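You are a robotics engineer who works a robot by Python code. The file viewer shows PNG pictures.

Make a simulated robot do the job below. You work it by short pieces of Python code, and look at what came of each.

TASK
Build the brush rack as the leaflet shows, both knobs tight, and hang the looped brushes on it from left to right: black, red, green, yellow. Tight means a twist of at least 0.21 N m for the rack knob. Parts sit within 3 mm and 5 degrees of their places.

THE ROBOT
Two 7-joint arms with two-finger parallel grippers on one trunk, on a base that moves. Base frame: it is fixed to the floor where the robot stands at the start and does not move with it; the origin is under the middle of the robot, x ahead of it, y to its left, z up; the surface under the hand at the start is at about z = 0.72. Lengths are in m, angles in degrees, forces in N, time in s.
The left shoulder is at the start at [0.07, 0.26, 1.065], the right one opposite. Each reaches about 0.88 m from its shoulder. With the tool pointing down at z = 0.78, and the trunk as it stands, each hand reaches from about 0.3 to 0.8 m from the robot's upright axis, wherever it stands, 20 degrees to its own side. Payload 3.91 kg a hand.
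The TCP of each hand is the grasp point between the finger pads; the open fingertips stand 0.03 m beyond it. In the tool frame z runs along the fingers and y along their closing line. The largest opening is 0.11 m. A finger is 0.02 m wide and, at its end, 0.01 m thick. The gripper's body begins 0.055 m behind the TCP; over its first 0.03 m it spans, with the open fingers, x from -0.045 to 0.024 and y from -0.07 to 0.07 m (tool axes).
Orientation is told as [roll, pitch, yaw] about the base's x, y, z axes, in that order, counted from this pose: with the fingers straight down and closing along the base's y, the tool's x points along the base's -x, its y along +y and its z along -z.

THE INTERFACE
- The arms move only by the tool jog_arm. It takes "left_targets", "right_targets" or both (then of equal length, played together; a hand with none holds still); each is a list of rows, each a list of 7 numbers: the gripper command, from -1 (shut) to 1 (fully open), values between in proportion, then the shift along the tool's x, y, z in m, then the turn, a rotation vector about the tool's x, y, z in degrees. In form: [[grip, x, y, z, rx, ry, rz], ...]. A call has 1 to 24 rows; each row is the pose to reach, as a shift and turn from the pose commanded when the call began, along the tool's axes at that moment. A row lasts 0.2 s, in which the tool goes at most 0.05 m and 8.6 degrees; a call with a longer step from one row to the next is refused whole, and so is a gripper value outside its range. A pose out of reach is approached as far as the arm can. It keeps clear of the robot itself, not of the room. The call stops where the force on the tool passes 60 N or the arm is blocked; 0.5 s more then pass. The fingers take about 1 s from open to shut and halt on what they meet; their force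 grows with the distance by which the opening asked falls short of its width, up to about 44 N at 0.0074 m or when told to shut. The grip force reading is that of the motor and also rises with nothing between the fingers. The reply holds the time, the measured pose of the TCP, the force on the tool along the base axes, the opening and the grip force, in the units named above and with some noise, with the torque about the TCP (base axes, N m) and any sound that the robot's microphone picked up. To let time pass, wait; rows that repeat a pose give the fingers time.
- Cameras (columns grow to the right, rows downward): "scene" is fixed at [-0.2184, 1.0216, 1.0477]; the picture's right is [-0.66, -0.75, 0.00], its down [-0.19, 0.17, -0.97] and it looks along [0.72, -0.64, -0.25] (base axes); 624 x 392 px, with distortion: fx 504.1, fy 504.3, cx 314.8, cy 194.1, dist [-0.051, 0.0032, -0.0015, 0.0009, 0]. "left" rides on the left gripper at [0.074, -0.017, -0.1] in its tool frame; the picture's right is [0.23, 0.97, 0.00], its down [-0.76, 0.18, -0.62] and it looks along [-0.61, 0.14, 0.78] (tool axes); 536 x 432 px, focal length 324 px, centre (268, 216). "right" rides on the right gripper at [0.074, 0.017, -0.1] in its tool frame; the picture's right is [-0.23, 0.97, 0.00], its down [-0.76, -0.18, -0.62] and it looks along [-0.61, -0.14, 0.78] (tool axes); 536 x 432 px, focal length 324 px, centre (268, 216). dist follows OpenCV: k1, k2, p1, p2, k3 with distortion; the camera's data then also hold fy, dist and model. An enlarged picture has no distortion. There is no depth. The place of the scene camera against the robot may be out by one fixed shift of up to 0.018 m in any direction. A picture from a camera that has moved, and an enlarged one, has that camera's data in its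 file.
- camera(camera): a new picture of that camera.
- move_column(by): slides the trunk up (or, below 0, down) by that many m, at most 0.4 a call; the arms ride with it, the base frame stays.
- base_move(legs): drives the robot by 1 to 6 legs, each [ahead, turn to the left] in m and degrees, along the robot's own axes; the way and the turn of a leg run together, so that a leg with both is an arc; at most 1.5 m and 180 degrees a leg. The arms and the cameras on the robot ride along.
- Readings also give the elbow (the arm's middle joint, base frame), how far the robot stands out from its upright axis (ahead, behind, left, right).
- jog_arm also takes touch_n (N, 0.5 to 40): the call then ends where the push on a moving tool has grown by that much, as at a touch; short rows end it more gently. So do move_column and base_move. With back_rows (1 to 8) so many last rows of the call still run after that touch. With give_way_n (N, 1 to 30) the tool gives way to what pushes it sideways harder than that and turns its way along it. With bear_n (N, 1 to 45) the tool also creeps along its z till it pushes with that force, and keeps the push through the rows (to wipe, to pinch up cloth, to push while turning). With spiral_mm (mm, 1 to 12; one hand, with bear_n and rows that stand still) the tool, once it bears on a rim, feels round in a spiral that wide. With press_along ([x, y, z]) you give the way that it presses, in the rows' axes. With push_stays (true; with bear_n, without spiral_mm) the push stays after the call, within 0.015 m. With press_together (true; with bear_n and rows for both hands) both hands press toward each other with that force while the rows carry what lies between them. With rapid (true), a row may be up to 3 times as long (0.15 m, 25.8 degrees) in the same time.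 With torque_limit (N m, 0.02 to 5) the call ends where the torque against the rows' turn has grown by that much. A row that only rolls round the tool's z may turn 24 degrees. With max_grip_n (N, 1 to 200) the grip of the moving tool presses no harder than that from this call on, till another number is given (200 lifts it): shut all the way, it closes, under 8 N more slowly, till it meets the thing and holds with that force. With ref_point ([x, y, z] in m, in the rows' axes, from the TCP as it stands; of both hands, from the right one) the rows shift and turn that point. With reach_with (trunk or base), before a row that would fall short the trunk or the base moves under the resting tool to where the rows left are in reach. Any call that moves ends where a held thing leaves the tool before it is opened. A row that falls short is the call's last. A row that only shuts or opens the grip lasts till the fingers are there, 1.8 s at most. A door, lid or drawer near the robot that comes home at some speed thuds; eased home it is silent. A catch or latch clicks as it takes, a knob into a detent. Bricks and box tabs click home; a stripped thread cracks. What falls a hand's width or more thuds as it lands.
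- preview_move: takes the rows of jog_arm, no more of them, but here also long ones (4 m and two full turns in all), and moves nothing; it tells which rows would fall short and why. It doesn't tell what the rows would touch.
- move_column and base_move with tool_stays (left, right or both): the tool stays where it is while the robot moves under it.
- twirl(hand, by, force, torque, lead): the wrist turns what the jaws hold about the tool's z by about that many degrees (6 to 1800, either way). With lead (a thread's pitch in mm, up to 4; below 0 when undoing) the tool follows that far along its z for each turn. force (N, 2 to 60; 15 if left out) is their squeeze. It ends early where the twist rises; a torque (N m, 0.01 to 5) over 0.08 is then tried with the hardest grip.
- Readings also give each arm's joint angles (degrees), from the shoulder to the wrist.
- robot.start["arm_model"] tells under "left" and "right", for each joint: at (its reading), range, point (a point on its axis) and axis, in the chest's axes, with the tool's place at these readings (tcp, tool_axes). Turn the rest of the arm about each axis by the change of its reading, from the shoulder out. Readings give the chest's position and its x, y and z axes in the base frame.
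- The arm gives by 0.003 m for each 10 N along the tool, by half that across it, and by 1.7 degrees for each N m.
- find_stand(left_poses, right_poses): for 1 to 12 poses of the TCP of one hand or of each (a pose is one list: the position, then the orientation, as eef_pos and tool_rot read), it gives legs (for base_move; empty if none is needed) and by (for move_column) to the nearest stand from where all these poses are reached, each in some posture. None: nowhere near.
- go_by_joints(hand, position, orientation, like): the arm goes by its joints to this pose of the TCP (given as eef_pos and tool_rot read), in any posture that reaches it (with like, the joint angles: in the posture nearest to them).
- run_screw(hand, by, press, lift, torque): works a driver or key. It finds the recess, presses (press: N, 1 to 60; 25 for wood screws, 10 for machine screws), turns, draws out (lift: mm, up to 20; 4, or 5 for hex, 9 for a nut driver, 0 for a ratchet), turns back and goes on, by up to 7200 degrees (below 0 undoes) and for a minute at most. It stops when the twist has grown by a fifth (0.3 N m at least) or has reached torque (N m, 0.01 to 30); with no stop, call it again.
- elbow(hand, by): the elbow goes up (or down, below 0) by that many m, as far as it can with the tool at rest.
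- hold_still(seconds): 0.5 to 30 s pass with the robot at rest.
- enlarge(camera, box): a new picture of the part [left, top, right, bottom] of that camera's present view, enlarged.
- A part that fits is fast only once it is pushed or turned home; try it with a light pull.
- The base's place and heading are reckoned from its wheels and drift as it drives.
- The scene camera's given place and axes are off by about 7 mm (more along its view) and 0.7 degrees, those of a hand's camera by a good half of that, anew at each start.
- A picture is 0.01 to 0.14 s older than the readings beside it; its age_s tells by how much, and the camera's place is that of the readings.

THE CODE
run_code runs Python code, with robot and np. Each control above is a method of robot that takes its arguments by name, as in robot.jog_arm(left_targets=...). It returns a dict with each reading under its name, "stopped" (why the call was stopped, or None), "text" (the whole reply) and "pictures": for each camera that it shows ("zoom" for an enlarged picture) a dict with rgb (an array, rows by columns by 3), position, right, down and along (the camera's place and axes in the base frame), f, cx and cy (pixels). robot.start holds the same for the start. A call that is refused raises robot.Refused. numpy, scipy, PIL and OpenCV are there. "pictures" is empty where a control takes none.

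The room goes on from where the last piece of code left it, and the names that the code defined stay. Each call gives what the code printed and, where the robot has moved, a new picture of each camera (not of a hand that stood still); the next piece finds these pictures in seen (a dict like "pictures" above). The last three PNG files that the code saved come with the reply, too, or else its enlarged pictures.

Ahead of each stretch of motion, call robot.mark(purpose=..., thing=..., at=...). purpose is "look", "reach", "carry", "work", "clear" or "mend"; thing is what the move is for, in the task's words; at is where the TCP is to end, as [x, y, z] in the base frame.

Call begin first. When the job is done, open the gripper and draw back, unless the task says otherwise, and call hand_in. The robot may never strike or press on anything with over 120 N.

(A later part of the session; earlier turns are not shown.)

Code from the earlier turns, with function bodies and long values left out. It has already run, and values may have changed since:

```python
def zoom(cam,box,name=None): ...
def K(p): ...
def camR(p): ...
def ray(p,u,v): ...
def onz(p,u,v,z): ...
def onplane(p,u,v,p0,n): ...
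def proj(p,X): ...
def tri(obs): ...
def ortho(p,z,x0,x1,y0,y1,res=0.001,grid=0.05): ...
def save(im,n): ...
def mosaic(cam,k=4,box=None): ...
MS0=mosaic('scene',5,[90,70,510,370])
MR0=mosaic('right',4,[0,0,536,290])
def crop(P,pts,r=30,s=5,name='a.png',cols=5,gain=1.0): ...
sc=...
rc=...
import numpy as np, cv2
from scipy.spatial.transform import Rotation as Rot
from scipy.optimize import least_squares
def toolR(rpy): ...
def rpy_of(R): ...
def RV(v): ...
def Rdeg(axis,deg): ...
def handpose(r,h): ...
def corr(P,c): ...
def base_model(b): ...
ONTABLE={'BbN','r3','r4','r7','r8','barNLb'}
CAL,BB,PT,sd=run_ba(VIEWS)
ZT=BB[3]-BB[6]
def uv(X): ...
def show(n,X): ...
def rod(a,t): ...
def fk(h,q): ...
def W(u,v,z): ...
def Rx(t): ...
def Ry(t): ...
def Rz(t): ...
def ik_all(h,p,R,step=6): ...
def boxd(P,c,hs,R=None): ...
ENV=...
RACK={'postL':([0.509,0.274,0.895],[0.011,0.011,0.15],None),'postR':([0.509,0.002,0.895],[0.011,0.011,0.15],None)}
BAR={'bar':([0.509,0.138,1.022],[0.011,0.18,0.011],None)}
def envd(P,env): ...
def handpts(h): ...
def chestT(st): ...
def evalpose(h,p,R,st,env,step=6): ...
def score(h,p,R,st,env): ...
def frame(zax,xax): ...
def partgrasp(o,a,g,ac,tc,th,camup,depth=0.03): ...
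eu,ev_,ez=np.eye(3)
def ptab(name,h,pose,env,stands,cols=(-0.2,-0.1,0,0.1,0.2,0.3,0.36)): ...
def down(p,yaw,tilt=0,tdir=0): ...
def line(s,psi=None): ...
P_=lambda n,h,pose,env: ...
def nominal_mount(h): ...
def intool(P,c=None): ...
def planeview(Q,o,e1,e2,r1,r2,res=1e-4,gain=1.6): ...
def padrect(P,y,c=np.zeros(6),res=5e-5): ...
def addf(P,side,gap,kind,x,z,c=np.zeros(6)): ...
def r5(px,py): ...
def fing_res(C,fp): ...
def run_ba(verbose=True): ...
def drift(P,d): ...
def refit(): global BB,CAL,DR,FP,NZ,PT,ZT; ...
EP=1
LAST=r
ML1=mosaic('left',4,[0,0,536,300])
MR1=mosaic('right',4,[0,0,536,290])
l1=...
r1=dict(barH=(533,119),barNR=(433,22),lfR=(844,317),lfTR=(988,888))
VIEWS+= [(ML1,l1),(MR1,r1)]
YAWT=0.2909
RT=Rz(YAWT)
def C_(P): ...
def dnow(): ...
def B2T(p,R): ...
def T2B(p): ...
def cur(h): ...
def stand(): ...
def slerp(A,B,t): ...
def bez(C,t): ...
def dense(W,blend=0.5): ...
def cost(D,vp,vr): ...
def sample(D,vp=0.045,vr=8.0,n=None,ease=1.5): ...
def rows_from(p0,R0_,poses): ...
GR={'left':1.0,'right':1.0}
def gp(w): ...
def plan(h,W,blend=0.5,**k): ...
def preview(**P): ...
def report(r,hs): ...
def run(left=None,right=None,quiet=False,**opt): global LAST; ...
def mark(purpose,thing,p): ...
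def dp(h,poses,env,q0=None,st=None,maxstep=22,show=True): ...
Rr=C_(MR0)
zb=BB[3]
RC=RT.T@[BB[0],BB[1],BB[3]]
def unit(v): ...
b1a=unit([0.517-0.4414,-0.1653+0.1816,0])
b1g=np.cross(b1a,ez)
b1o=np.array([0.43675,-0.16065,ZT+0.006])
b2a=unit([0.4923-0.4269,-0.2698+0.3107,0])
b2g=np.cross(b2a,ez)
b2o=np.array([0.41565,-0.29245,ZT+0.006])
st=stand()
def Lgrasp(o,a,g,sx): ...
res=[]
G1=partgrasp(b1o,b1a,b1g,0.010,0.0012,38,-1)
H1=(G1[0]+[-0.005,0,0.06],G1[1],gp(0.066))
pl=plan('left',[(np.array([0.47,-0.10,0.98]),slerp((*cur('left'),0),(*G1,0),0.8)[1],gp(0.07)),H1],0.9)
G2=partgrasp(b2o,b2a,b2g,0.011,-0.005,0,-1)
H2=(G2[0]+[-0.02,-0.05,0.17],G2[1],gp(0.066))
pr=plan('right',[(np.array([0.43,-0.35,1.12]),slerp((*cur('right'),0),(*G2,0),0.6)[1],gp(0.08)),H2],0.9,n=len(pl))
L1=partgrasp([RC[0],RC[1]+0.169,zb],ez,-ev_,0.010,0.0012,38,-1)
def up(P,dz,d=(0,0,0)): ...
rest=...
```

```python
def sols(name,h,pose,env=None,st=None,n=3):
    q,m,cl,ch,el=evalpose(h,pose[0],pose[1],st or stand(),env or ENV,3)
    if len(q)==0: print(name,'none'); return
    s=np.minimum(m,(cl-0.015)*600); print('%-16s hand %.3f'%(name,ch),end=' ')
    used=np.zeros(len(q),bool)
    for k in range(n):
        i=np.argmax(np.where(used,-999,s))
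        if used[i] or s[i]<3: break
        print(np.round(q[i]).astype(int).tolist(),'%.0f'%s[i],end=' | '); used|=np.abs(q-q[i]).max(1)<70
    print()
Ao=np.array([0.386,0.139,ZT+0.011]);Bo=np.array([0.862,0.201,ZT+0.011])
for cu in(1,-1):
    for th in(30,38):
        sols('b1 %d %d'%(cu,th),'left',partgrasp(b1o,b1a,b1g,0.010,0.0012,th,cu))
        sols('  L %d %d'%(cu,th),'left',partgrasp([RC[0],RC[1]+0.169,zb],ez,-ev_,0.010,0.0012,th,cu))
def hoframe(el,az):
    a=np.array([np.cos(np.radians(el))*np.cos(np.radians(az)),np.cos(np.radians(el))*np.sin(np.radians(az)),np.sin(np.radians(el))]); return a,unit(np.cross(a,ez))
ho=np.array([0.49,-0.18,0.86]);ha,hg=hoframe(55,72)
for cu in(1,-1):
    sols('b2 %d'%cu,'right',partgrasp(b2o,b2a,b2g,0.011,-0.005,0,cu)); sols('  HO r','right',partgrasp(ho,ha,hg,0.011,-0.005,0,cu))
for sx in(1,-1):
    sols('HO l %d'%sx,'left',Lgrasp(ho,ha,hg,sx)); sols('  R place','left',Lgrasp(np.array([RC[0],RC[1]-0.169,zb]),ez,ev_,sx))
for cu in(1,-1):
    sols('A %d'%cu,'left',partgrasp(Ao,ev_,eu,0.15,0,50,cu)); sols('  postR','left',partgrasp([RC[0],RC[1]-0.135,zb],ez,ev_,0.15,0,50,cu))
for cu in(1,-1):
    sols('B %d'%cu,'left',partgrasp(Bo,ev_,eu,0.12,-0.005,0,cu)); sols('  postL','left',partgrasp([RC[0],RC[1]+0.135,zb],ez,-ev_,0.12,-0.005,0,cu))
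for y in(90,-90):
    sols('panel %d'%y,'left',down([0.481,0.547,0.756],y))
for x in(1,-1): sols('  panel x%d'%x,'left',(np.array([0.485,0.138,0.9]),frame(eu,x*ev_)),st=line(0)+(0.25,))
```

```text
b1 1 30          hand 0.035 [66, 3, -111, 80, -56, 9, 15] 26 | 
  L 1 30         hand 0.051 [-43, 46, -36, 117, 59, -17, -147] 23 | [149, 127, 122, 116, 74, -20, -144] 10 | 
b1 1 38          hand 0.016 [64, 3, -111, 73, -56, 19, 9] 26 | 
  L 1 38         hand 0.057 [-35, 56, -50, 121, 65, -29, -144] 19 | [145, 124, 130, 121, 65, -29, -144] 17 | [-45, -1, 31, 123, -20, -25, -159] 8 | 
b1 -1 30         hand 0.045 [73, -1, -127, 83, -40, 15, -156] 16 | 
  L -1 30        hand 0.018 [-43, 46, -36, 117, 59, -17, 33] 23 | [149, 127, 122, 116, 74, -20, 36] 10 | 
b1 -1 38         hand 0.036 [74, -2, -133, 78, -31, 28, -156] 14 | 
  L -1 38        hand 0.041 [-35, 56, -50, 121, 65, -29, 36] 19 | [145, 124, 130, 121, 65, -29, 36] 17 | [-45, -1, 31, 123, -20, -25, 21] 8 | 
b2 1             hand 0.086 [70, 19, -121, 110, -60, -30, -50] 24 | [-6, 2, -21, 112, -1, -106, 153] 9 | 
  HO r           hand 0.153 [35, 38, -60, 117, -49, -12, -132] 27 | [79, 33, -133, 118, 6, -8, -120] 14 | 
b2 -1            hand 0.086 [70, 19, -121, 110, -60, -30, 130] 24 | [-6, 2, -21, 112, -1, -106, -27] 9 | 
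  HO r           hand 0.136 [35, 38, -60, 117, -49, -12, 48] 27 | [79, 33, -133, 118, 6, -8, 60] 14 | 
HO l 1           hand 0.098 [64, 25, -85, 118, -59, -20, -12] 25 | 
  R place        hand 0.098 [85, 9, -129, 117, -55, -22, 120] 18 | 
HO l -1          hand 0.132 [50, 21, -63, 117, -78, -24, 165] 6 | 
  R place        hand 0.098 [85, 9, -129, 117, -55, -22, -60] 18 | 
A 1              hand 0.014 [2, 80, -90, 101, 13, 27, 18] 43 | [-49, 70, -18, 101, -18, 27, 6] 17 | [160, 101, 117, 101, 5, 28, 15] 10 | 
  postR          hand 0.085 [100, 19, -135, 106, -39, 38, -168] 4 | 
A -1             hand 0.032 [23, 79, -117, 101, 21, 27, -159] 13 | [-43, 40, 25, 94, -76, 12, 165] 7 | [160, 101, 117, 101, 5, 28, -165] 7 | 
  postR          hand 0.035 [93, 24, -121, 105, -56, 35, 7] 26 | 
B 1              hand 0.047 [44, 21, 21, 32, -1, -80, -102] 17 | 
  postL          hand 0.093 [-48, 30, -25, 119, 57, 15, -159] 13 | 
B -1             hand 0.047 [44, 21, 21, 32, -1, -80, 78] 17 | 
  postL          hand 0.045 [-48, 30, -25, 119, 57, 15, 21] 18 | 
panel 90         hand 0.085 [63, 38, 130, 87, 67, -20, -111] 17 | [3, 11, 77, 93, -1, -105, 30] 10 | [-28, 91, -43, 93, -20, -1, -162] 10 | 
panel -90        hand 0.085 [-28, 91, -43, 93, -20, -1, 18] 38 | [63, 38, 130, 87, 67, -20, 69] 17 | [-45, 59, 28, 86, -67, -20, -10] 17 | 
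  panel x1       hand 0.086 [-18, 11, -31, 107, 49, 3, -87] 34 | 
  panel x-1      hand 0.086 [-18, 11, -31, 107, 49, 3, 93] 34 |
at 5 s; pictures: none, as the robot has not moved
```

```python
TH1=31; A1,T1=0.0112,0.0002
G1=partgrasp(b1o,b1a,b1g,A1,T1,TH1,1)
H1=(G1[0]+[-0.005,0,0.06],G1[1],gp(0.066))
def yawpath(Ra,Rb,sign,t):
    """turn about the vertical the chosen way round, with the tilt blended in"""
    d=Rb@Ra.T; y=np.arctan2(d[1,0]-d[0,1],d[0,0]+d[1,1])
    if sign*y<0: y+=sign*2*np.pi
    Rt=Rz(-y)@Rb; return Rz(y*t)@Ra@RV(Rot.from_matrix(Ra.T@Rt).as_rotvec()*t)
pl=plan('left',[(np.array([0.50,0.02,1.03]),yawpath(cur('left')[1],G1[1],-1,0.6),gp(0.08)),H1],0.9)
G2=partgrasp(b2o,b2a,b2g,0.011,-0.005,0,1)
H2=(G2[0]+[-0.02,-0.06,0.17],G2[1],gp(0.066))
pr=plan('right',[(np.array([0.45,-0.35,1.15]),yawpath(cur('right')[1],G2[1],-1,0.5),gp(0.08)),H2],0.9,n=len(pl))
print(len(pl),len(pr))
L1=partgrasp([RC[0],RC[1]+0.169,zb],ez,-ev_,A1,T1,TH1,1)
rest=sample(dense([H1,(*G1,0),(G1[0]+[-0.02,0.02,0.09],G1[1],0),(np.array([0.48,0.28,0.86]),L1[1],0),(*L1,0)],[0.01,0.5,0.5]))
dp('left',pl+rest,ENV,maxstep=30); dp('right',pr,ENV,maxstep=30)
preview(left=pl,right=pr); preview(left=pl+rest);
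```

```text
21 21
no IK at 3
no IK at 9
preview: left hand would fall short: row 13, 14, 15, 16, 17, 18, 19, 20, 21 (row 13: joint 1, 2 at its end (1 is at the shoulder); short by 0.013 m and 3.0 degrees; another posture of the arm reaches the last pose; with reach_with the robot looks for a place from which the rows are in reach)
preview: left hand would fall short: row 9, 10, 11, 12, 13, 14, 15, 16, 17, 18, 19, 20, 21, 22, 23, 24 (row 9: joint 1, 2 at its end (1 is at the shoulder); short by 0.046 m and 11.0 degrees; another posture of the arm reaches the last pose; with reach_with the robot looks for a place from which the rows are in reach)
at 5 s; pictures: scene
```

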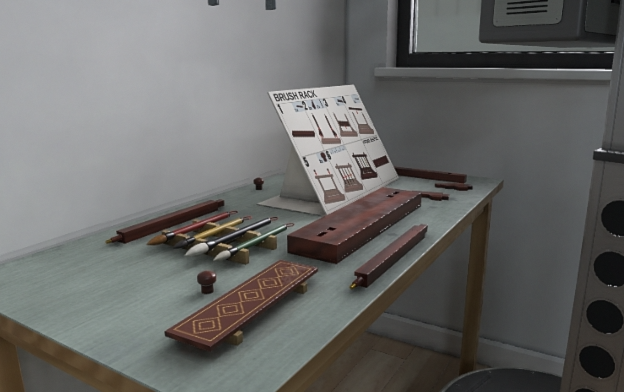

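```python
def fkT(h,q,st=None):
    c,Rc=chestT(st or stand()); p,R,P,X=fk(h,np.radians(q)); return Rc@p+c,Rc@R,P@Rc.T+c
def bestq(h,pose,env=None,near=None,w=0.1,st=None):
    q,m,cl,ch,el=evalpose(h,pose[0],pose[1],st or stand(),env or ENV,1.5); s=np.minimum(m,(cl-0.015)*600)
    if near is not None: s=s-w*np.abs(q-near).max(1)
    return q[np.argmax(s)]
def jclear(h,Q,env,st=None,pr_=False):
    out=[]
    for q in Q:
        p,R,P=fkT(h,q,st); hp=handpts(h)
        pts=np.array([P[4],P[4]*.5+P[3]*.5,P[3],P[3]*.5+P[1]*.5]); ca=(envd(pts,env)-[.045,.055,.065,.065]).min()
        ch=(envd(p+hp[:,:3]@R.T,env)-hp[:,3]).min(); cf=envd(np.array([p+R@[0,y,0.03] for y in(-.06,0,.06)]),env).min()-0.01
        out.append((ca,ch,cf))
        if pr_: print(np.round(q),p.round(3),R[:,2].round(2),'el',P[3].round(2),np.round(out[-1],3))
    return np.min(out,0)
def jplan(h,goal,qs,g1=None,**k):
    """Cartesian rows along a Bezier in joint space, pinned to the real start and goal"""
    Q=np.array([LAST[h+'_joint angles']]+list(qs),float); ts=np.linspace(0,1,80); from math import comb
    n=len(Q)-1; QQ=np.array([sum(comb(n,i)*t**i*(1-t)**(n-i)*Q[i] for i in range(n+1)) for t in ts])
    F=[fkT(h,q)[:2] for q in QQ]; p0,Ra=cur(h); g1=GR[h] if g1 is None else g1
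    d0=p0-F[0][0];d1=goal[0]-F[-1][0]; r0=Rot.from_matrix(F[0][1].T@Ra).as_rotvec(); r1=Rot.from_matrix(F[-1][1].T@goal[1]).as_rotvec()
    D=[(p+d0*(1-t)+d1*t,R@RV(r0*(1-t)+r1*t),GR[h]+(g1-GR[h])*t) for (p,R),t in zip(F,ts)]
    return sample(D,**k),QQ
qH=bestq('left',H1); print(qH)
pl,QQ=jplan('left',H1,[qH],H1[2]); print(len(pl),jclear('left',QQ[::8],ENV,pr_=True))
preview(left=pl);
```

```text
[  73.0003    4.3959 -111.7777   90.6704  -54.4013   11.1494   24.    ]
[-19. 130.  17. 114. -66.  31. 134.] [0.67  0.299 1.172] [-0. -0. -1.] el [0.46 0.43 1.49] [0.3   0.251 0.209]
[-10. 118.   4. 112. -65.  29. 123.] [0.655 0.355 1.124] [ 0.   -0.17 -0.99] el [0.43 0.49 1.43] [0.308 0.266 0.225]
[ -1. 105.  -9. 109. -64.  27. 111.] [0.637 0.37  1.054] [-0.01 -0.34 -0.94] el [0.41 0.53 1.36] [0.317 0.277 0.223]
[  9.  92. -22. 107. -63.  25. 100.] [0.621 0.34  0.976] [-0.06 -0.5  -0.87] el [0.41 0.54 1.27] [0.317 0.243 0.166]
[ 18.  79. -35. 104. -62.  23.  89.] [0.607 0.27  0.909] [-0.14 -0.62 -0.77] el [0.43 0.53 1.19] [0.302 0.166 0.094]
[ 27.  67. -48. 102. -60.  21.  78.] [0.59  0.174 0.861] [-0.25 -0.69 -0.67] el [0.47 0.48 1.12] [0.211 0.099 0.048]
[ 37.  54. -61. 100. -59.  19.  67.] [0.565 0.071 0.837] [-0.39 -0.69 -0.61] el [0.51 0.42 1.08] [0.112 0.015 0.022]
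[ 46.  41. -74.  97. -58.  17.  56.] [ 0.531 -0.022  0.828] [-0.52 -0.61 -0.59] el [0.56 0.34 1.06] [0.046 0.033 0.021]
[ 55.  28. -87.  95. -57.  15.  45.] [ 0.493 -0.093  0.825] [-0.61 -0.47 -0.64] el [0.6  0.25 1.07] [0.062 0.059 0.056]
[  65.   16. -100.   93.  -55.   13.   34.] [ 0.464 -0.137  0.819] [-0.61 -0.28 -0.75] el [0.62 0.16 1.1 ] [0.096 0.064 0.062]
26 [0.046  0.0145 0.0208]
preview: every row is in reach
at 5 s; pictures: scene
```

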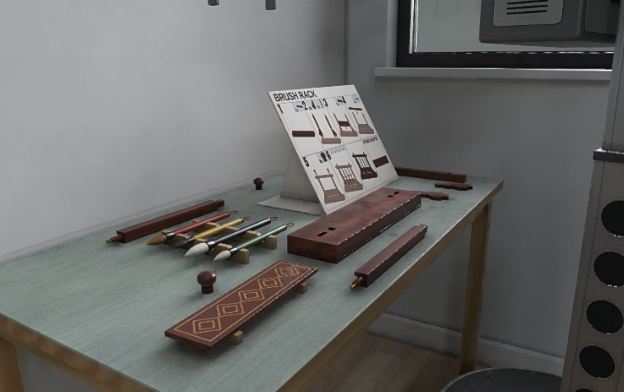

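```python
def bump(P,d,c=0.6,**k):
    n=len(P); out=[]
    for i,(p,R,g) in enumerate(P):
        t=(i+1)/n; w=np.sin(np.pi*t**(np.log(.5)/np.log(c))); out.append((p+np.array(d)*w,R,g))
    return out
def resample(h,P,**k): return sample([(*cur(h),GR[h])]+P,**k)
def handclear(h,P,env):
    hp=handpts(h); o=[]
    for p,R,g in P:
        w=(g+1)*0.0275+0.008
        o.append(((envd(p+hp[:,:3]@R.T,env)-hp[:,3]).min(),envd(np.array([p+R@[0,y,0.024] for y in(-w,w)]),env).min()-0.011))
    return np.round(np.min(o,0),3)
pl2=resample('left',bump(pl,[-0.05,0,0.07],0.68),vp=0.048,vr=8.3)
pr=plan('right',[(np.array([0.45,-0.35,1.15]),yawpath(cur('right')[1],G2[1],-1,0.5),gp(0.08)),H2],0.9,n=len(pl2))
print(len(pl2),handclear('left',pl2,ENV),handclear('right',pr,ENV))
print(np.round([np.linalg.norm((a[0]-.12*a[1][:,2])-(b[0]-.12*b[1][:,2])) for a,b in zip(pl2,pr)],2))
preview(left=pl2,right=pr); preview(left=pl2+rest);
dp('left',rest,ENV,q0=qH,maxstep=30);
```

```text
24 [0.064 0.055] [0.229 0.167]
[0.5  0.56 0.62 0.66 0.68 0.68 0.68 0.66 0.64 0.61 0.58 0.54 0.51 0.47 0.44 0.4  0.37 0.35 0.32 0.3  0.28 0.27 0.26 0.27]
preview: every row is in reach
preview: left hand would fall short: row 20, 21, 22, 23, 24 (row 20: joint 3, 4 at its end (1 is at the shoulder); short by 0.026 m and 5.0 degrees; another posture of the arm reaches the last pose; with reach_with the robot looks for a place from which the rows are in reach)
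no IK at 6
at 5 s; pictures: scene
```

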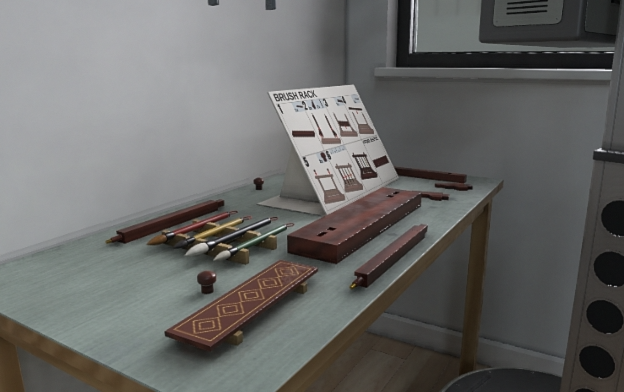

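```python
from math import comb
def jseg(h,start,q0,goal,qs,g0,g1=None,st=None):
    Q=np.array([q0]+list(qs),float); ts=np.linspace(0,1,80); n=len(Q)-1
    QQ=np.array([sum(comb(n,i)*t**i*(1-t)**(n-i)*Q[i] for i in range(n+1)) for t in ts])
    F=[fkT(h,q,st)[:2] for q in QQ]; g1=g0 if g1 is None else g1
    d0=start[0]-F[0][0];d1=goal[0]-F[-1][0]; r0=Rot.from_matrix(F[0][1].T@start[1]).as_rotvec(); r1=Rot.from_matrix(F[-1][1].T@goal[1]).as_rotvec()
    return [(p+d0*(1-t)+d1*t,R@RV(r0*(1-t)+r1*t),g0+(g1-g0)*t) for (p,R),t in zip(F,ts)],QQ
Lh=up(L1,0.05); qL=bestq('left',Lh); print(qL)
D,QQ=jseg('left',H1,qH,Lh,[qL],0); print(jclear('left',QQ[::8],ENV,pr_=True))
car=sample(D); print(len(car))
preview(left=pl2+[(*G1,0)]*2+[H1]*2+car+[(*L1,0)]*2);
```

```text
[ -41.5853   53.4834  -44.6418  128.0839   69.5745  -22.3331 -153.    ]
[  73.    4. -112.   91.  -54.   11.   24.] [ 0.458 -0.155  0.811] [-0.5  -0.11 -0.86] el [0.62 0.09 1.14] [0.128 0.064 0.044]
[  61.    9. -105.   94.  -42.    8.    6.] [ 0.395 -0.197  0.812] [-0.62 -0.39 -0.68] el [0.6  0.13 1.08] [0.108 0.083 0.041]
[ 50.  14. -98.  98. -29.   4. -12.] [ 0.366 -0.228  0.83 ] [-0.6  -0.65 -0.46] el [0.57 0.17 1.02] [0.117 0.079 0.049]
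[ 38.  19. -91. 102. -17.   1. -30.] [ 0.372 -0.239  0.849] [-0.44 -0.85 -0.27] el [0.52 0.22 0.97] [0.126 0.083 0.061]
[ 27.  24. -85. 106.  -4.  -2. -48.] [ 0.403 -0.224  0.857] [-0.18 -0.97 -0.16] el [0.47 0.26 0.94] [0.1   0.076 0.066]
[ 15.  29. -78. 110.   8.  -6. -66.] [ 0.443 -0.179  0.849] [ 0.12 -0.98 -0.14] el [0.41 0.31 0.93] [0.09  0.049 0.057]
[  3.  34. -71. 113.  21.  -9. -84.] [ 0.48  -0.106  0.831] [ 0.41 -0.89 -0.2 ] el [0.36 0.36 0.94] [0.102 0.024 0.039]
[  -8.   39.  -64.  117.   33.  -13. -101.] [ 0.502 -0.01   0.812] [ 0.63 -0.71 -0.3 ] el [0.31 0.41 0.95] [ 0.113  0.013 -0.012]
[ -20.   44.  -57.  121.   46.  -16. -119.] [0.508 0.098 0.801] [ 0.78 -0.48 -0.41] el [0.27 0.45 0.99] [ 0.133  0.02  -0.012]
[ -31.   49.  -51.  125.   59.  -19. -137.] [0.499 0.209 0.807] [ 0.85 -0.22 -0.48] el [0.24 0.48 1.03] [0.165 0.051 0.011]
[ 0.0901  0.0131 -0.0118]
28
preview: every row is in reach
at 5 s; pictures: scene
```

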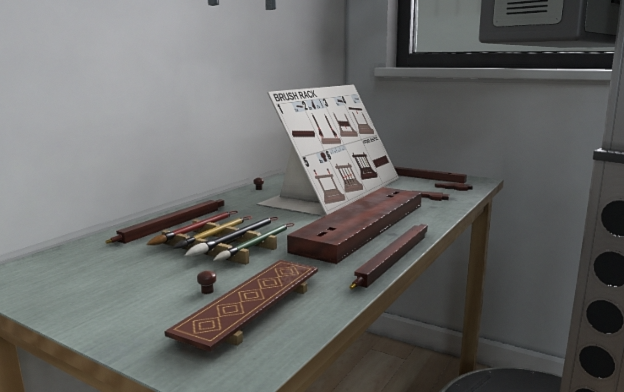

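```python
mark('reach','brace',G1[0])
r=run(left=pl2,right=pr)
print(H1[0],H2[0])
def mos(cam,k=4,box=None):
    if box is None and cam!='scene': box=[0,0,536,290]
    P=mosaic(cam,k,box); P['ep']=0 if cam=='scene' else EP
    if cam!='scene': P['gap']=LAST[cam+'_finger_gap']; P['hand']=cur(cam)
    return P
ML2=mos('left');MR2=mos('right'); save(ML2['rgb'],'l.png');save(MR2['rgb'],'r.png')
```

```text
left T [ 0.4594 -0.1557  0.8126] z [-0.505 -0.107 -0.856] x [ 0.837  0.18  -0.517] F [ 0.1 -0.3 -0.2] Tq [ 0.02 -0.01  0.01] gap 0.0663 gf 0.2 q [64.7, 6.1, -97.4, 87.6, -68.9, 4.9, 17.5]
right T [ 0.4044 -0.3475  0.9212] z [ 0.003  0.002 -1.   ] x [0.85  0.528 0.003] F [ 0.2 -0.3 -0.3] Tq [-0.01 -0.02  0.01] gap 0.066 gf 0.0 q [99.4, 26.6, -126.8, 137.7, -60.6, -17.4, -34.6]
clock 10.2 stopped None ["left joints allow a turn about the tool's z of: [210.0, -160.0]", "right joints allow a turn about the tool's z of: [200.0, -130.0]"]
[ 0.4578 -0.155   0.8106] [ 0.405  -0.3466  0.9197]
at 10 s; pictures: scene, right, left
```

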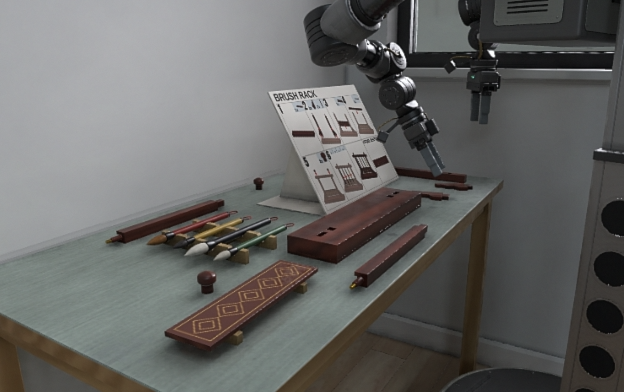

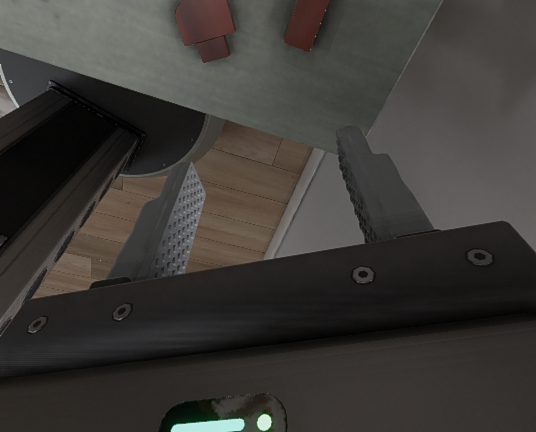

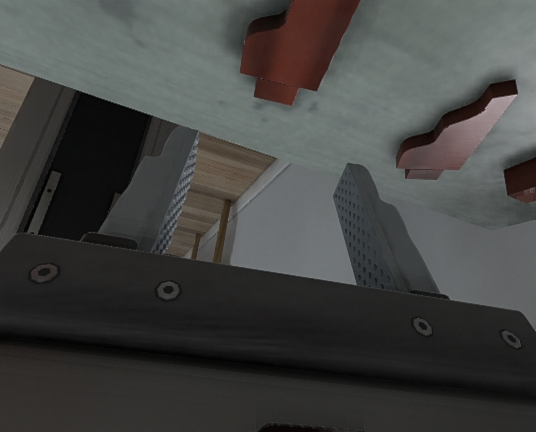

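View /workdir/runs/start0/l.png

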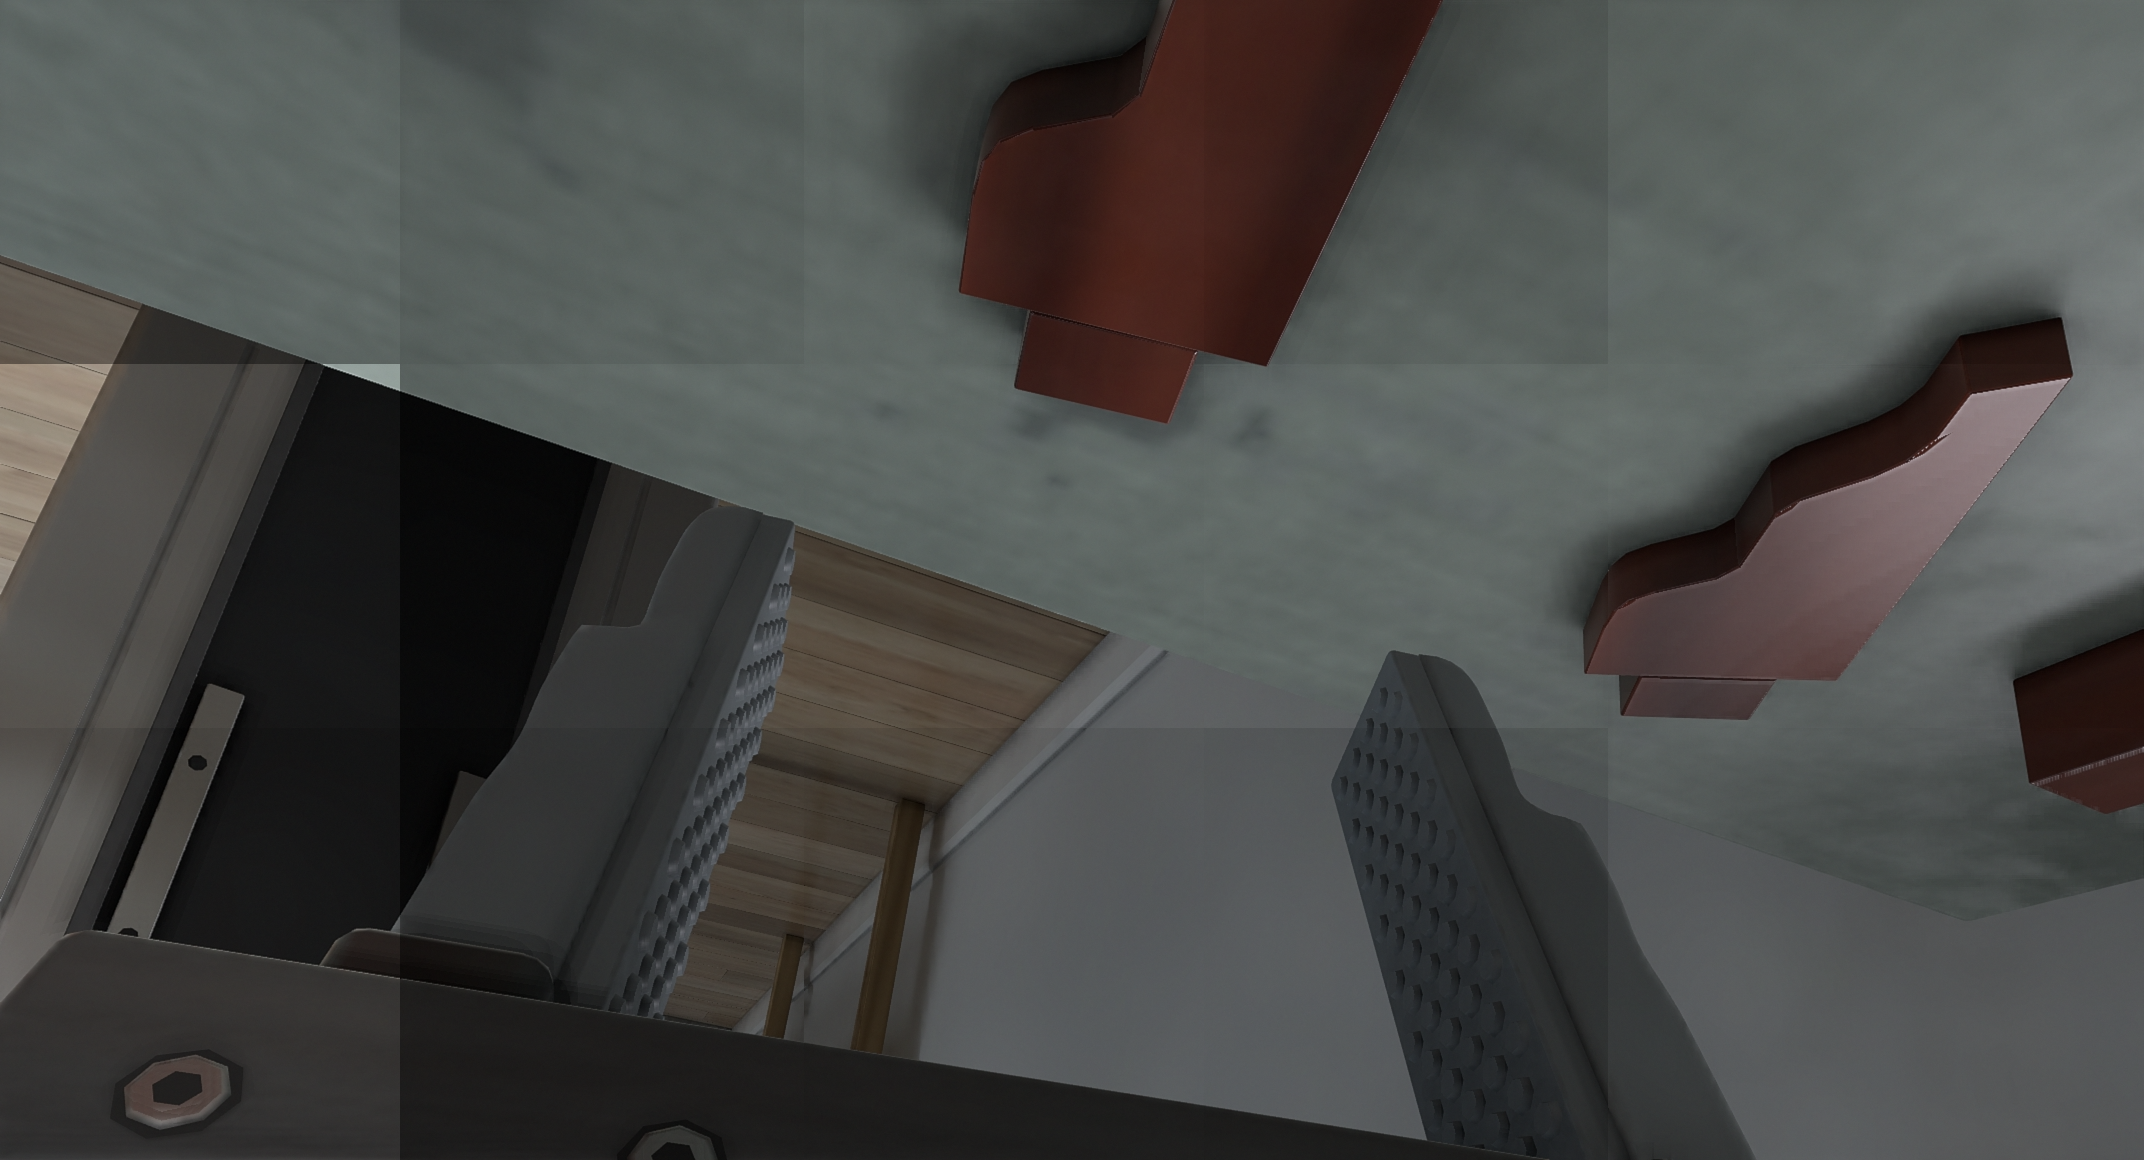

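View /workdir/runs/start0/r.png

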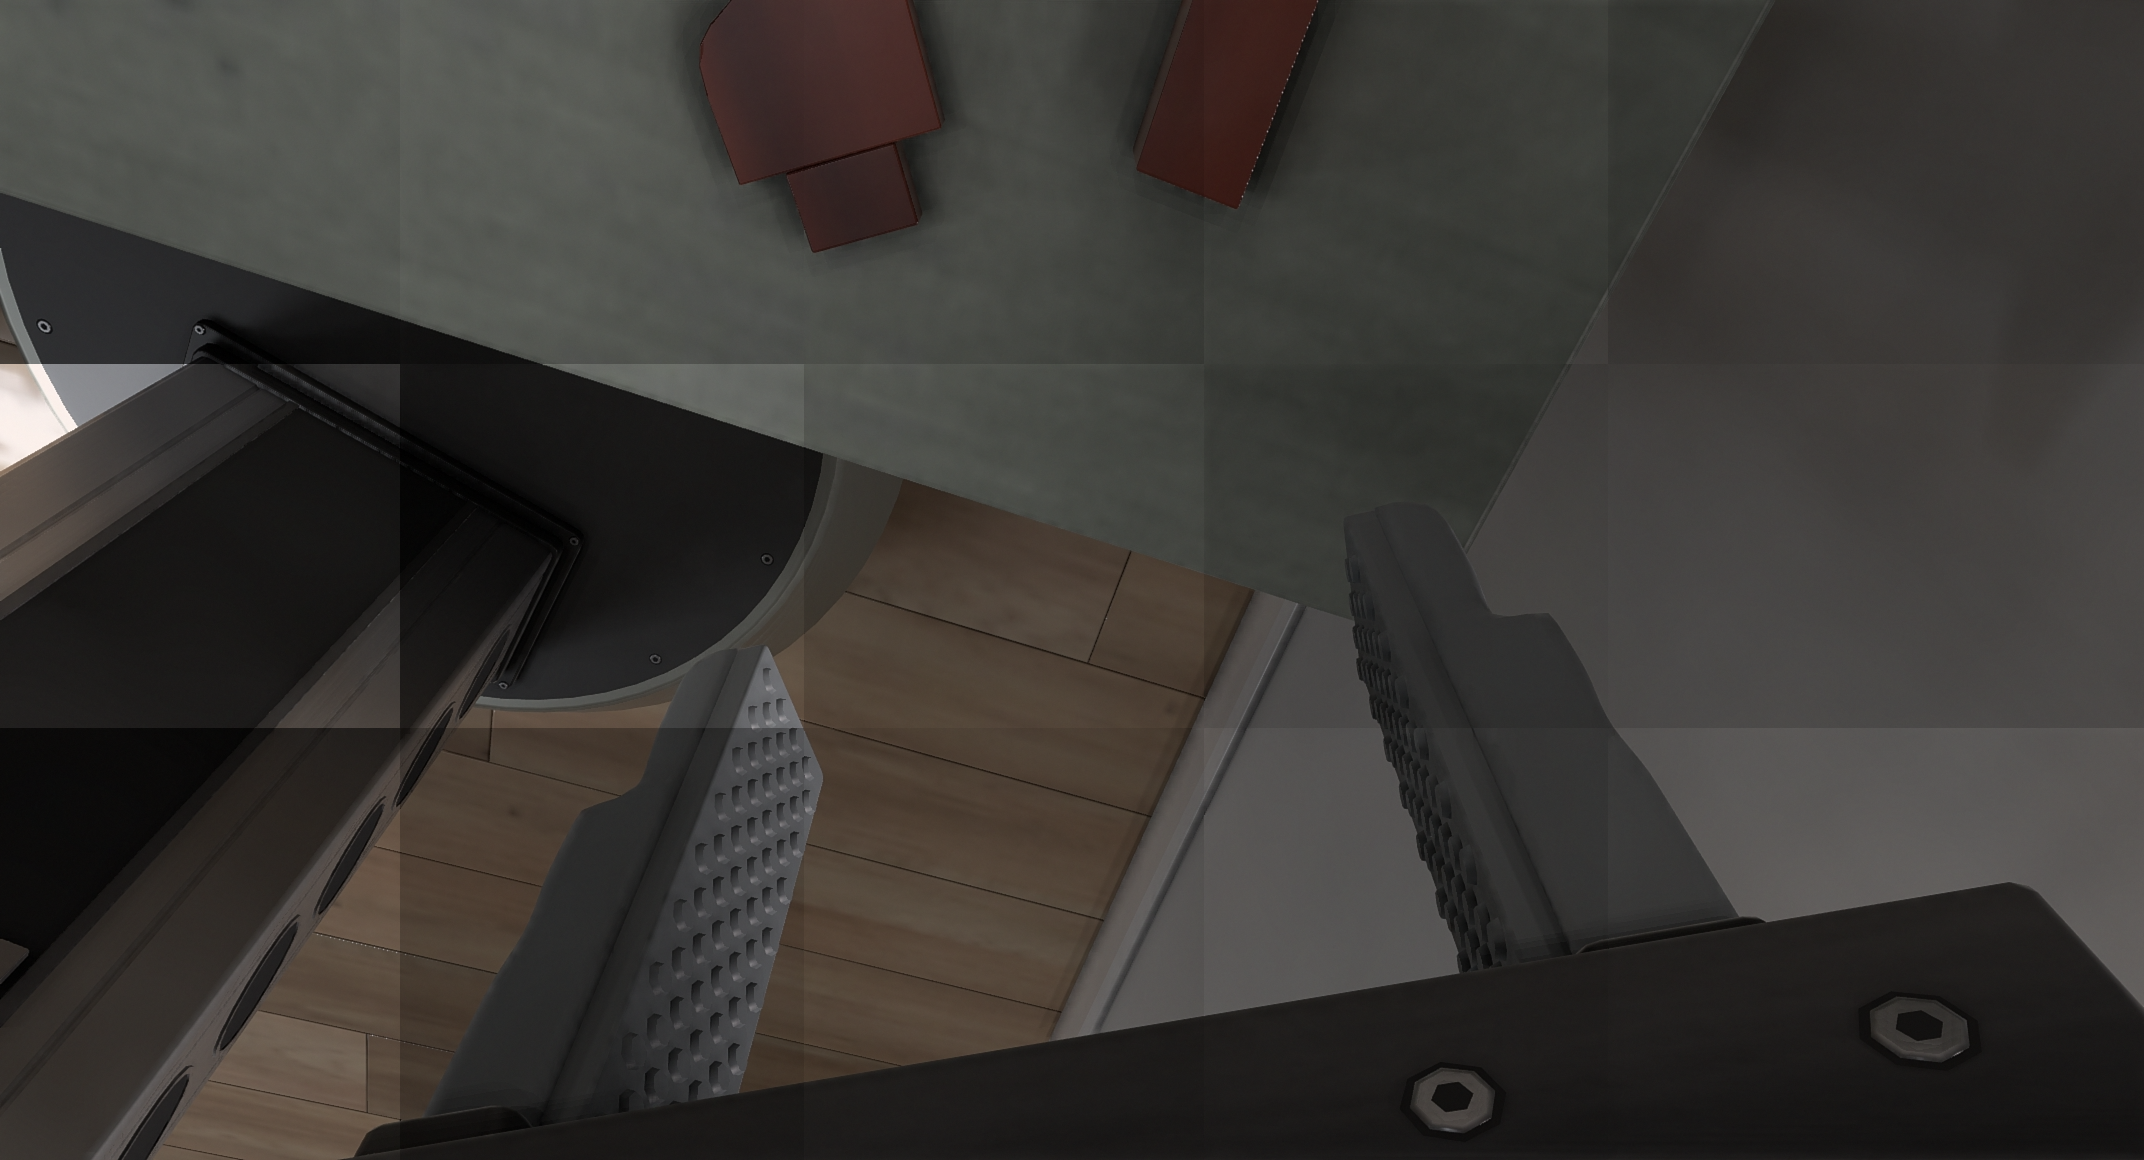

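```python
l2=dict(b1o=(959,292),b1i=(1267,366),b1to=(1014,388),b1ti=(1167,423),b2o=(1586,673),b2i=(1838,680),b2pi=(2072,376),b2po=(1971,395),b2pib=(2061,317),b2pob=(1961,336),b2to=(1621,715),b2ti=(1749,719),barNL=(2030,783),barNLb=(2013,681),barNR=(2107,814))
r2=dict(b2o=(739,184),b2i=(938,128),b2to=(812,252),b2ti=(916,224),barNL=(1137,170),barNR=(1238,208))
rn=dict(b1i=(901,276),b1o=(1001,170),b1ti=(885,210),b1to=(939,152),b1pi=(1071,459),b2i=(555,444),b2o=(590,325),b2pi=(776,546),b2po=(780,517),b2pob=(783,507),b2ti=(515,395),b2to=(532,329))
crop(ML2,list(l2.values()),r=16,s=5,name='a.png',cols=6,gain=1.8)
crop(MR2,list(r2.values()),r=16,s=5,name='b.png',cols=6,gain=1.8)
crop(MR0,list(rn.values()),r=16,s=5,name='c.png',cols=6,gain=1.8)
```

```text
at 10 s; pictures: a.png, b.png, c.png
```

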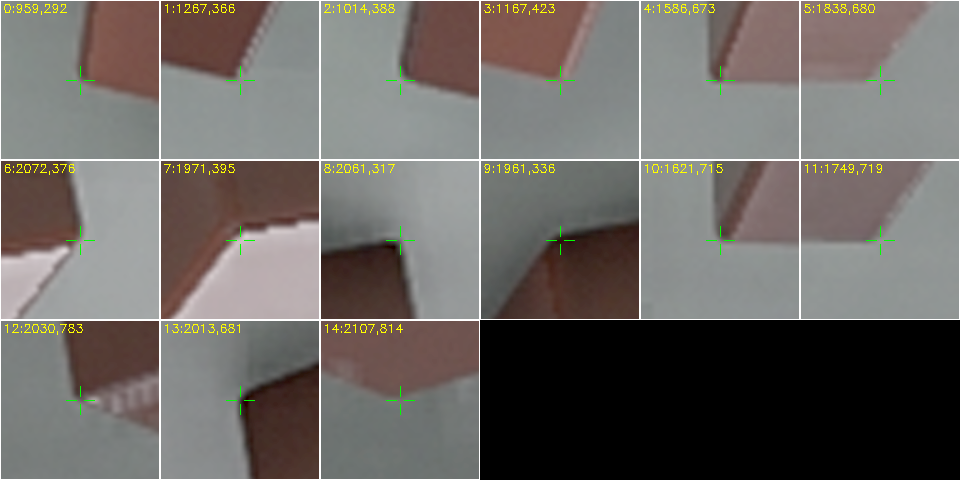

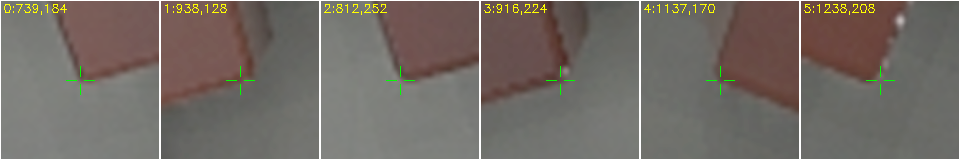

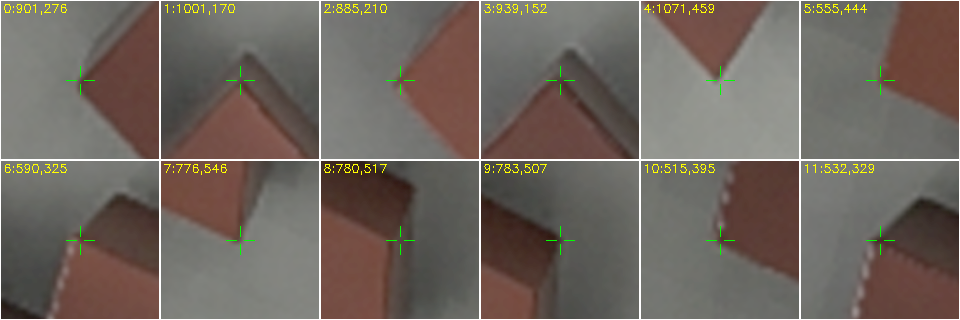

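```python
l2.update(b1o=(958.7,292.5),b1i=(1266.7,366),b2o=(1585,673.3),b2i=(1837.3,680.5),b2pi=(2072.3,376.3),b2po=(1969.5,393),b2pib=(2060.5,317),b2pob=(1960,335.5),b2to=(1620.5,715.3),b2ti=(1748.5,719.5),barNL=(2029.5,783),barNLb=(2012.7,681),barNR=(2107,813.5))
r2.update(b2i=(940.5,127.5),b2ti=(917.5,223.7),barNL=(1136,170),barNR=(1238,208.5))
rn.update(b1i=(900.5,276),b1o=(1000.5,170),b1ti=(884,210),b1to=(938.5,151.5),b1pi=(1070.7,459.3),b2i=(554.5,445),b2o=(588.7,324),b2po=(778,516.5),b2pob=(783,506.5),b2ti=(514,395.5),b2to=(530.5,328.3))
rc.update(rn); ONTABLE|={'b2pib','b2pob'}
VIEWS+=[(ML2,l2),(MR2,r2)]
refit()
for k in list(l2): 
    if k in PT: print(k,RT.T@PT[k])
```

```text
0 scene rms 0.6 [] 
1 left rms 0.45 [] [-0.   0.   0.  -0.8 -0.4  0.6]
2 right rms 0.48 [] [ 0.   0.1 -0.1 -0.   0.3 -1. ]
3 left rms 0.42 [] [ 0.1 -0.   0.1 -0.2  0.8 -0.3]
4 right rms 0.32 [] [-0.  -0.1 -0.1  1.1 -0.2  0.2]
5 left rms 0.24 [] [ 0.6 -0.1 -0.   0.7  0.6  0.3]
6 right rms 0.26 [] [-0.3  0.2 -0.1 -0.5 -0.7 -0.7]
scene [ 8.3045 -0.5659  7.4873] [-0.161   0.4443  0.247 ] sd [1.1 1.1 1.5 0.9 1.1 1. ]
left [-1.7742  1.4618 -0.5614] [-0.1381  0.1556 -0.0719] sd [0.2 0.3 0.6 1.4 1.4 0.6]
right [ 1.9265  4.4423 -4.0622] [ 0.4304 -0.3205  0.1227] sd [0.2 0.3 0.6 1.2 1.3 0.7]
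base [0.4475 0.2759 0.2898 0.7539 0.4092 0.0993 0.0336 0.1349 0.0145 0.1689 0.0247 0.0108 0.0001] 16.605875298538262 table 0.720236023564909
[0.0004 0.0004 0.001  0.0007 0.0005 0.0002 0.0002 0.0002 0.0001 0.0002 0.0001 0.0001 0.0001]
fp [ 0.0001  0.0003 -0.    ] drift [[-0.0006 -0.0011  0.0007]] 21.585112810134888
b1o [ 0.4309 -0.1396  0.7301]
b1i [ 0.4403 -0.1821  0.7299]
b1to [ 0.4177 -0.1528  0.7302]
b1ti [ 0.4226 -0.1756  0.7299]
b2o [ 0.4029 -0.2751  0.7299]
b2i [ 0.4262 -0.312   0.7299]
b2pi [ 0.4916 -0.2703  0.73  ]
b2po [ 0.4834 -0.2631  0.7298]
b2pob [ 0.4835 -0.2629  0.7203]
b2to [ 0.3947 -0.292   0.7298]
b2ti [ 0.4073 -0.3119  0.7298]
barNL [ 0.4333 -0.3511  0.7418]
barNLb [ 0.4334 -0.3509  0.7204]
barNR [ 0.4335 -0.3729  0.7418]
at 10 s; pictures: none, as the robot has not moved
```

```python
zb=BB[3]; RC=RT.T@[BB[0],BB[1],BB[3]]
def Tp(k): return RT.T@PT[k]
def braceframe(n):
    g=unit((Tp(n+'i')-Tp(n+'o'))*[1,1,0]); a=np.cross(ez,g); o=(Tp(n+'i')+Tp(n+'o'))/2; o[2]=ZT+0.005; return o,a,g
b1o,b1a,b1g=braceframe('b1'); b2o,b2a,b2g=braceframe('b2'); print(b1o,b1a,b2o,b2a)
T1=0.0009;A1=0.0115
G1=partgrasp(b1o,b1a,b1g,A1,T1,TH1,1)
P=plan('left',[G1],vp=0.025); preview(left=P)
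mark('reach','brace',G1[0]); r=run(left=P); print(G1[0],G1[1][:,2])
e=G1[0]-cur('left')[0]; print(e)
if np.abs(e).max()<0.0012 and not r['stopped']:
    r=robot.jog_arm(left_targets=[[-1,0,0,0,0,0,0]]); LAST=r; GR['left']=-1; report(r,['left'])
```

```text
[ 0.4356 -0.1608  0.7252] [ 0.9761  0.2173 -0.    ] [ 0.4145 -0.2936  0.7252] [ 0.8459  0.5333 -0.    ]
preview: every row is in reach
left T [ 0.4596 -0.1565  0.7503] z [-0.503 -0.116 -0.856] x [ 0.836  0.183 -0.517] F [-0.6  0.2  3.1] Tq [ 0.1   0.02 -0.02] gap 0.0663 gf 0.1 q [59.8, 3.9, -101.2, 76.8, -64.3, 4.3, 9.1]
clock 11.4 stopped None ["left joints allow a turn about the tool's z of: [210.0, -170.0]"]
[ 0.4619 -0.155   0.7519] [-0.5027 -0.1119 -0.8572]
[0.0023 0.0016 0.0016]
at 11 s; pictures: scene, left
```

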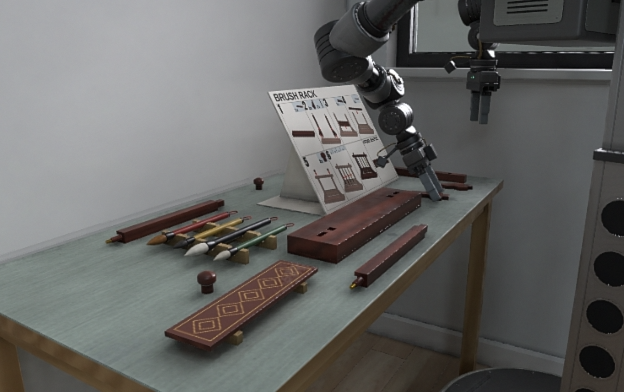

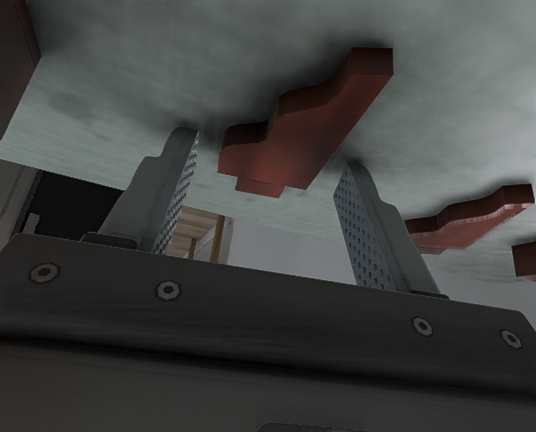

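```python
def hand_from_cam(P,h=None):
    h=h or P['cam']; pos,Rm=nominal_mount(h); R=camR(P)@Rm.T; return B2T(np.array(P['position'])-R@pos,R)
print(LAST['pictures'].keys())
for nm,P,ref in(('ML2',ML2,ML2['hand']),('MR2',MR2,MR2['hand'])):
    p,R=hand_from_cam(P); print(nm,(p-ref[0])*1000,np.degrees(Rot.from_matrix(R@ref[1].T).as_rotvec()))
for i in range(3):
  for h in('left','right'):
    c=robot.camera(camera=h); p,R=hand_from_cam(c['pictures'][h],h); print(h,p,(p-cur(h)[0])*1000,np.degrees(Rot.from_matrix(R@cur(h)[1].T).as_rotvec()))
r=robot.preview_move(left_targets=[[0,0,0,0,0,0,0]]); print(r.keys())
print(seen.keys(), hand_from_cam(seen['left'],'left')[0])
```

```text
dict_keys([])
ML2 [-0.5166  0.1293  0.05  ] [ 0.102  -0.0785  0.0272]
MR2 [ 1.0394 -0.2243  0.1474] [ 0.1149 -0.0369  0.0914]
left [ 0.459  -0.1562  0.7529] [-0.6238  0.3562  2.6098] [0.055  0.04   0.0039]
right [ 0.4057 -0.3474  0.9214] [0.0433 0.5773 0.1473] [ 0.0804 -0.0486 -0.0094]
left [ 0.459  -0.1562  0.7529] [-0.6238  0.3562  2.6098] [0.055  0.04   0.0039]
right [ 0.4057 -0.3474  0.9214] [0.0433 0.5773 0.1473] [ 0.0804 -0.0486 -0.0094]
left [ 0.459  -0.1562  0.7529] [-0.6238  0.3562  2.6098] [0.055  0.04   0.0039]
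right [ 0.4057 -0.3474  0.9214] [0.0433 0.5773 0.1473] [ 0.0804 -0.0486 -0.0094]
dict_keys(['stopped', 'text', 'every row is in reach', 'pictures'])
dict_keys(['scene', 'right', 'left']) [ 0.459  -0.1562  0.7529]
at 11 s; pictures: scene
```

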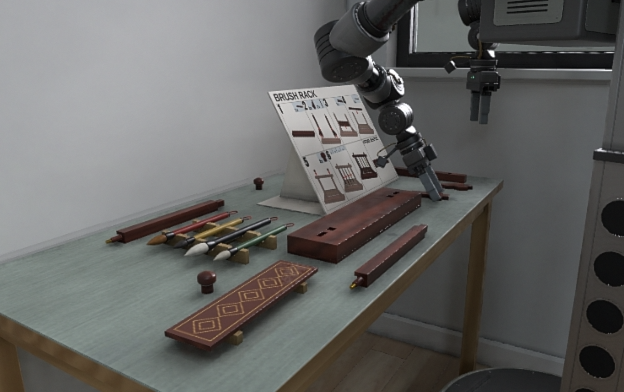

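```python
ML3=mos('left'); Q=C_(ML3)
ks=['b1o','b1i','b1to','b1ti','b2pi','b2po','b2pob','barNL','barNLb','FR','NR','NRb','FRb']
pp=proj(Q,np.array([Tp(k) for k in ks])); print(dict(zip(ks,pp.round(1).tolist())))
ok=[(k,p) for k,p in zip(ks,pp) if 0<p[0]<2144 and 0<p[1]<1160]
crop(ML3,[p for k,p in ok],r=40,s=2,name='a.png',cols=6,gain=1.8); print([k for k,p in ok])
```

```text
{'b1o': [880.8, 677.1], 'b1i': [1232.9, 745.1], 'b1to': [949.7, 748.1], 'b1ti': [1123.0, 779.6], 'b2pi': [2149.8, 795.8], 'b2po': [2030.5, 801.3], 'b2pob': [2018.6, 727.1], 'barNL': [2071.2, 1095.8], 'barNLb': [2051.6, 974.3], 'FR': [-3852.6, -5841.6], 'NR': [14.7, 531.9], 'NRb': [176.1, 195.3], 'FRb': [-976.2, -4067.8]}
['b1o', 'b1i', 'b1to', 'b1ti', 'b2po', 'b2pob', 'barNL', 'barNLb', 'NR', 'NRb']
at 11 s; pictures: a.png
```

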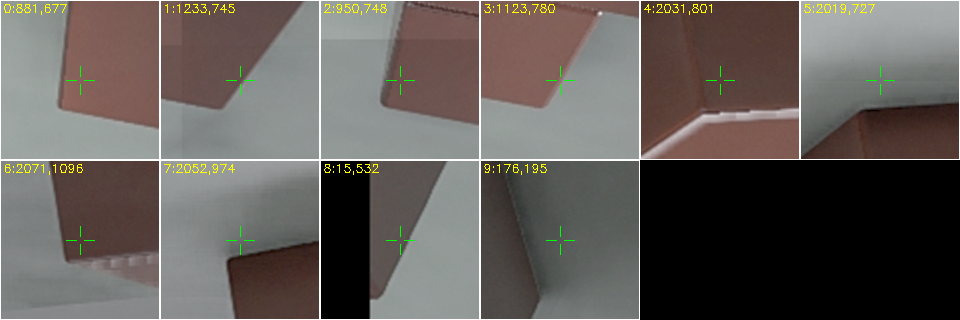

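```python
def pnp(P,obs,pts=None,sp=0.001,sr=0.0015,verbose=True):
    Q=C_(P); X=np.array([(pts[k] if pts and k in pts else Tp(k)) for k in obs]); w=np.array(list(obs.values()),float)
    f=lambda c: np.r_[((proj(corr(Q,c),X)-w)/1.0).ravel(),c[:3]/sp,c[3:]/sr]
    s=least_squares(f,np.zeros(6),x_scale=0.001,loss='soft_l1',f_scale=2); Q2=corr(Q,s.x)
    if verbose: print('pnp shift mm',(Q2['position']-Q['position'])*1000,'deg',np.degrees(s.x[3:]),'res',np.abs(proj(Q2,X)-w).max(1).round(1))
    return Q2
def hand_of(Q):
    T=intool(Q); R=camR(Q)@camR(T).T; return Q['position']-R@T['position'],R
d=dict(b1o=(-11.5,14),b1i=(-9.5,15),b1to=(-10,13),b1ti=(-8,14.5),b2pob=(-9.5,14),barNL=(-7.5,11),barNLb=(-7,9.5))
l3={k:tuple(np.array(pp[ks.index(k)])+v) for k,v in d.items()}
Q=pnp(ML3,l3); p,R=hand_of(Q); print(p,G1[0]-p)
e=G1[0]-p; e[2]=0.0012
R_=cur('left')[1]; s=R_.T@e
r=robot.jog_arm(left_targets=[[gp(0.062),*s,0,0,0],[-1,*s,0,0,0],[-1,*s,0,0,0]]); LAST=r; GR['left']=-1; report(r,['left'])
```

```text
pnp shift mm [ 0.6563 -0.6353 -1.7813] deg [0.0292 0.0644 0.016 ] res [0.8 0.8 0.4 1.3 0.6 0.5 0.6]
[ 0.4597 -0.1569  0.7511] [0.0022 0.002  0.0008]
left T [ 0.4627 -0.1551  0.7513] z [-0.502 -0.115 -0.857] x [ 0.837  0.185 -0.515] F [ 0.3 -0.2  0. ] Tq [0.   0.   0.01] gap 0.0424 gf 43.8 q [60.0, 4.2, -101.2, 76.9, -64.5, 4.6, 8.9]
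clock 12.5 stopped None ["left joints allow a turn about the tool's z of: [210.0, -170.0]"]
at 13 s; pictures: scene, left
```

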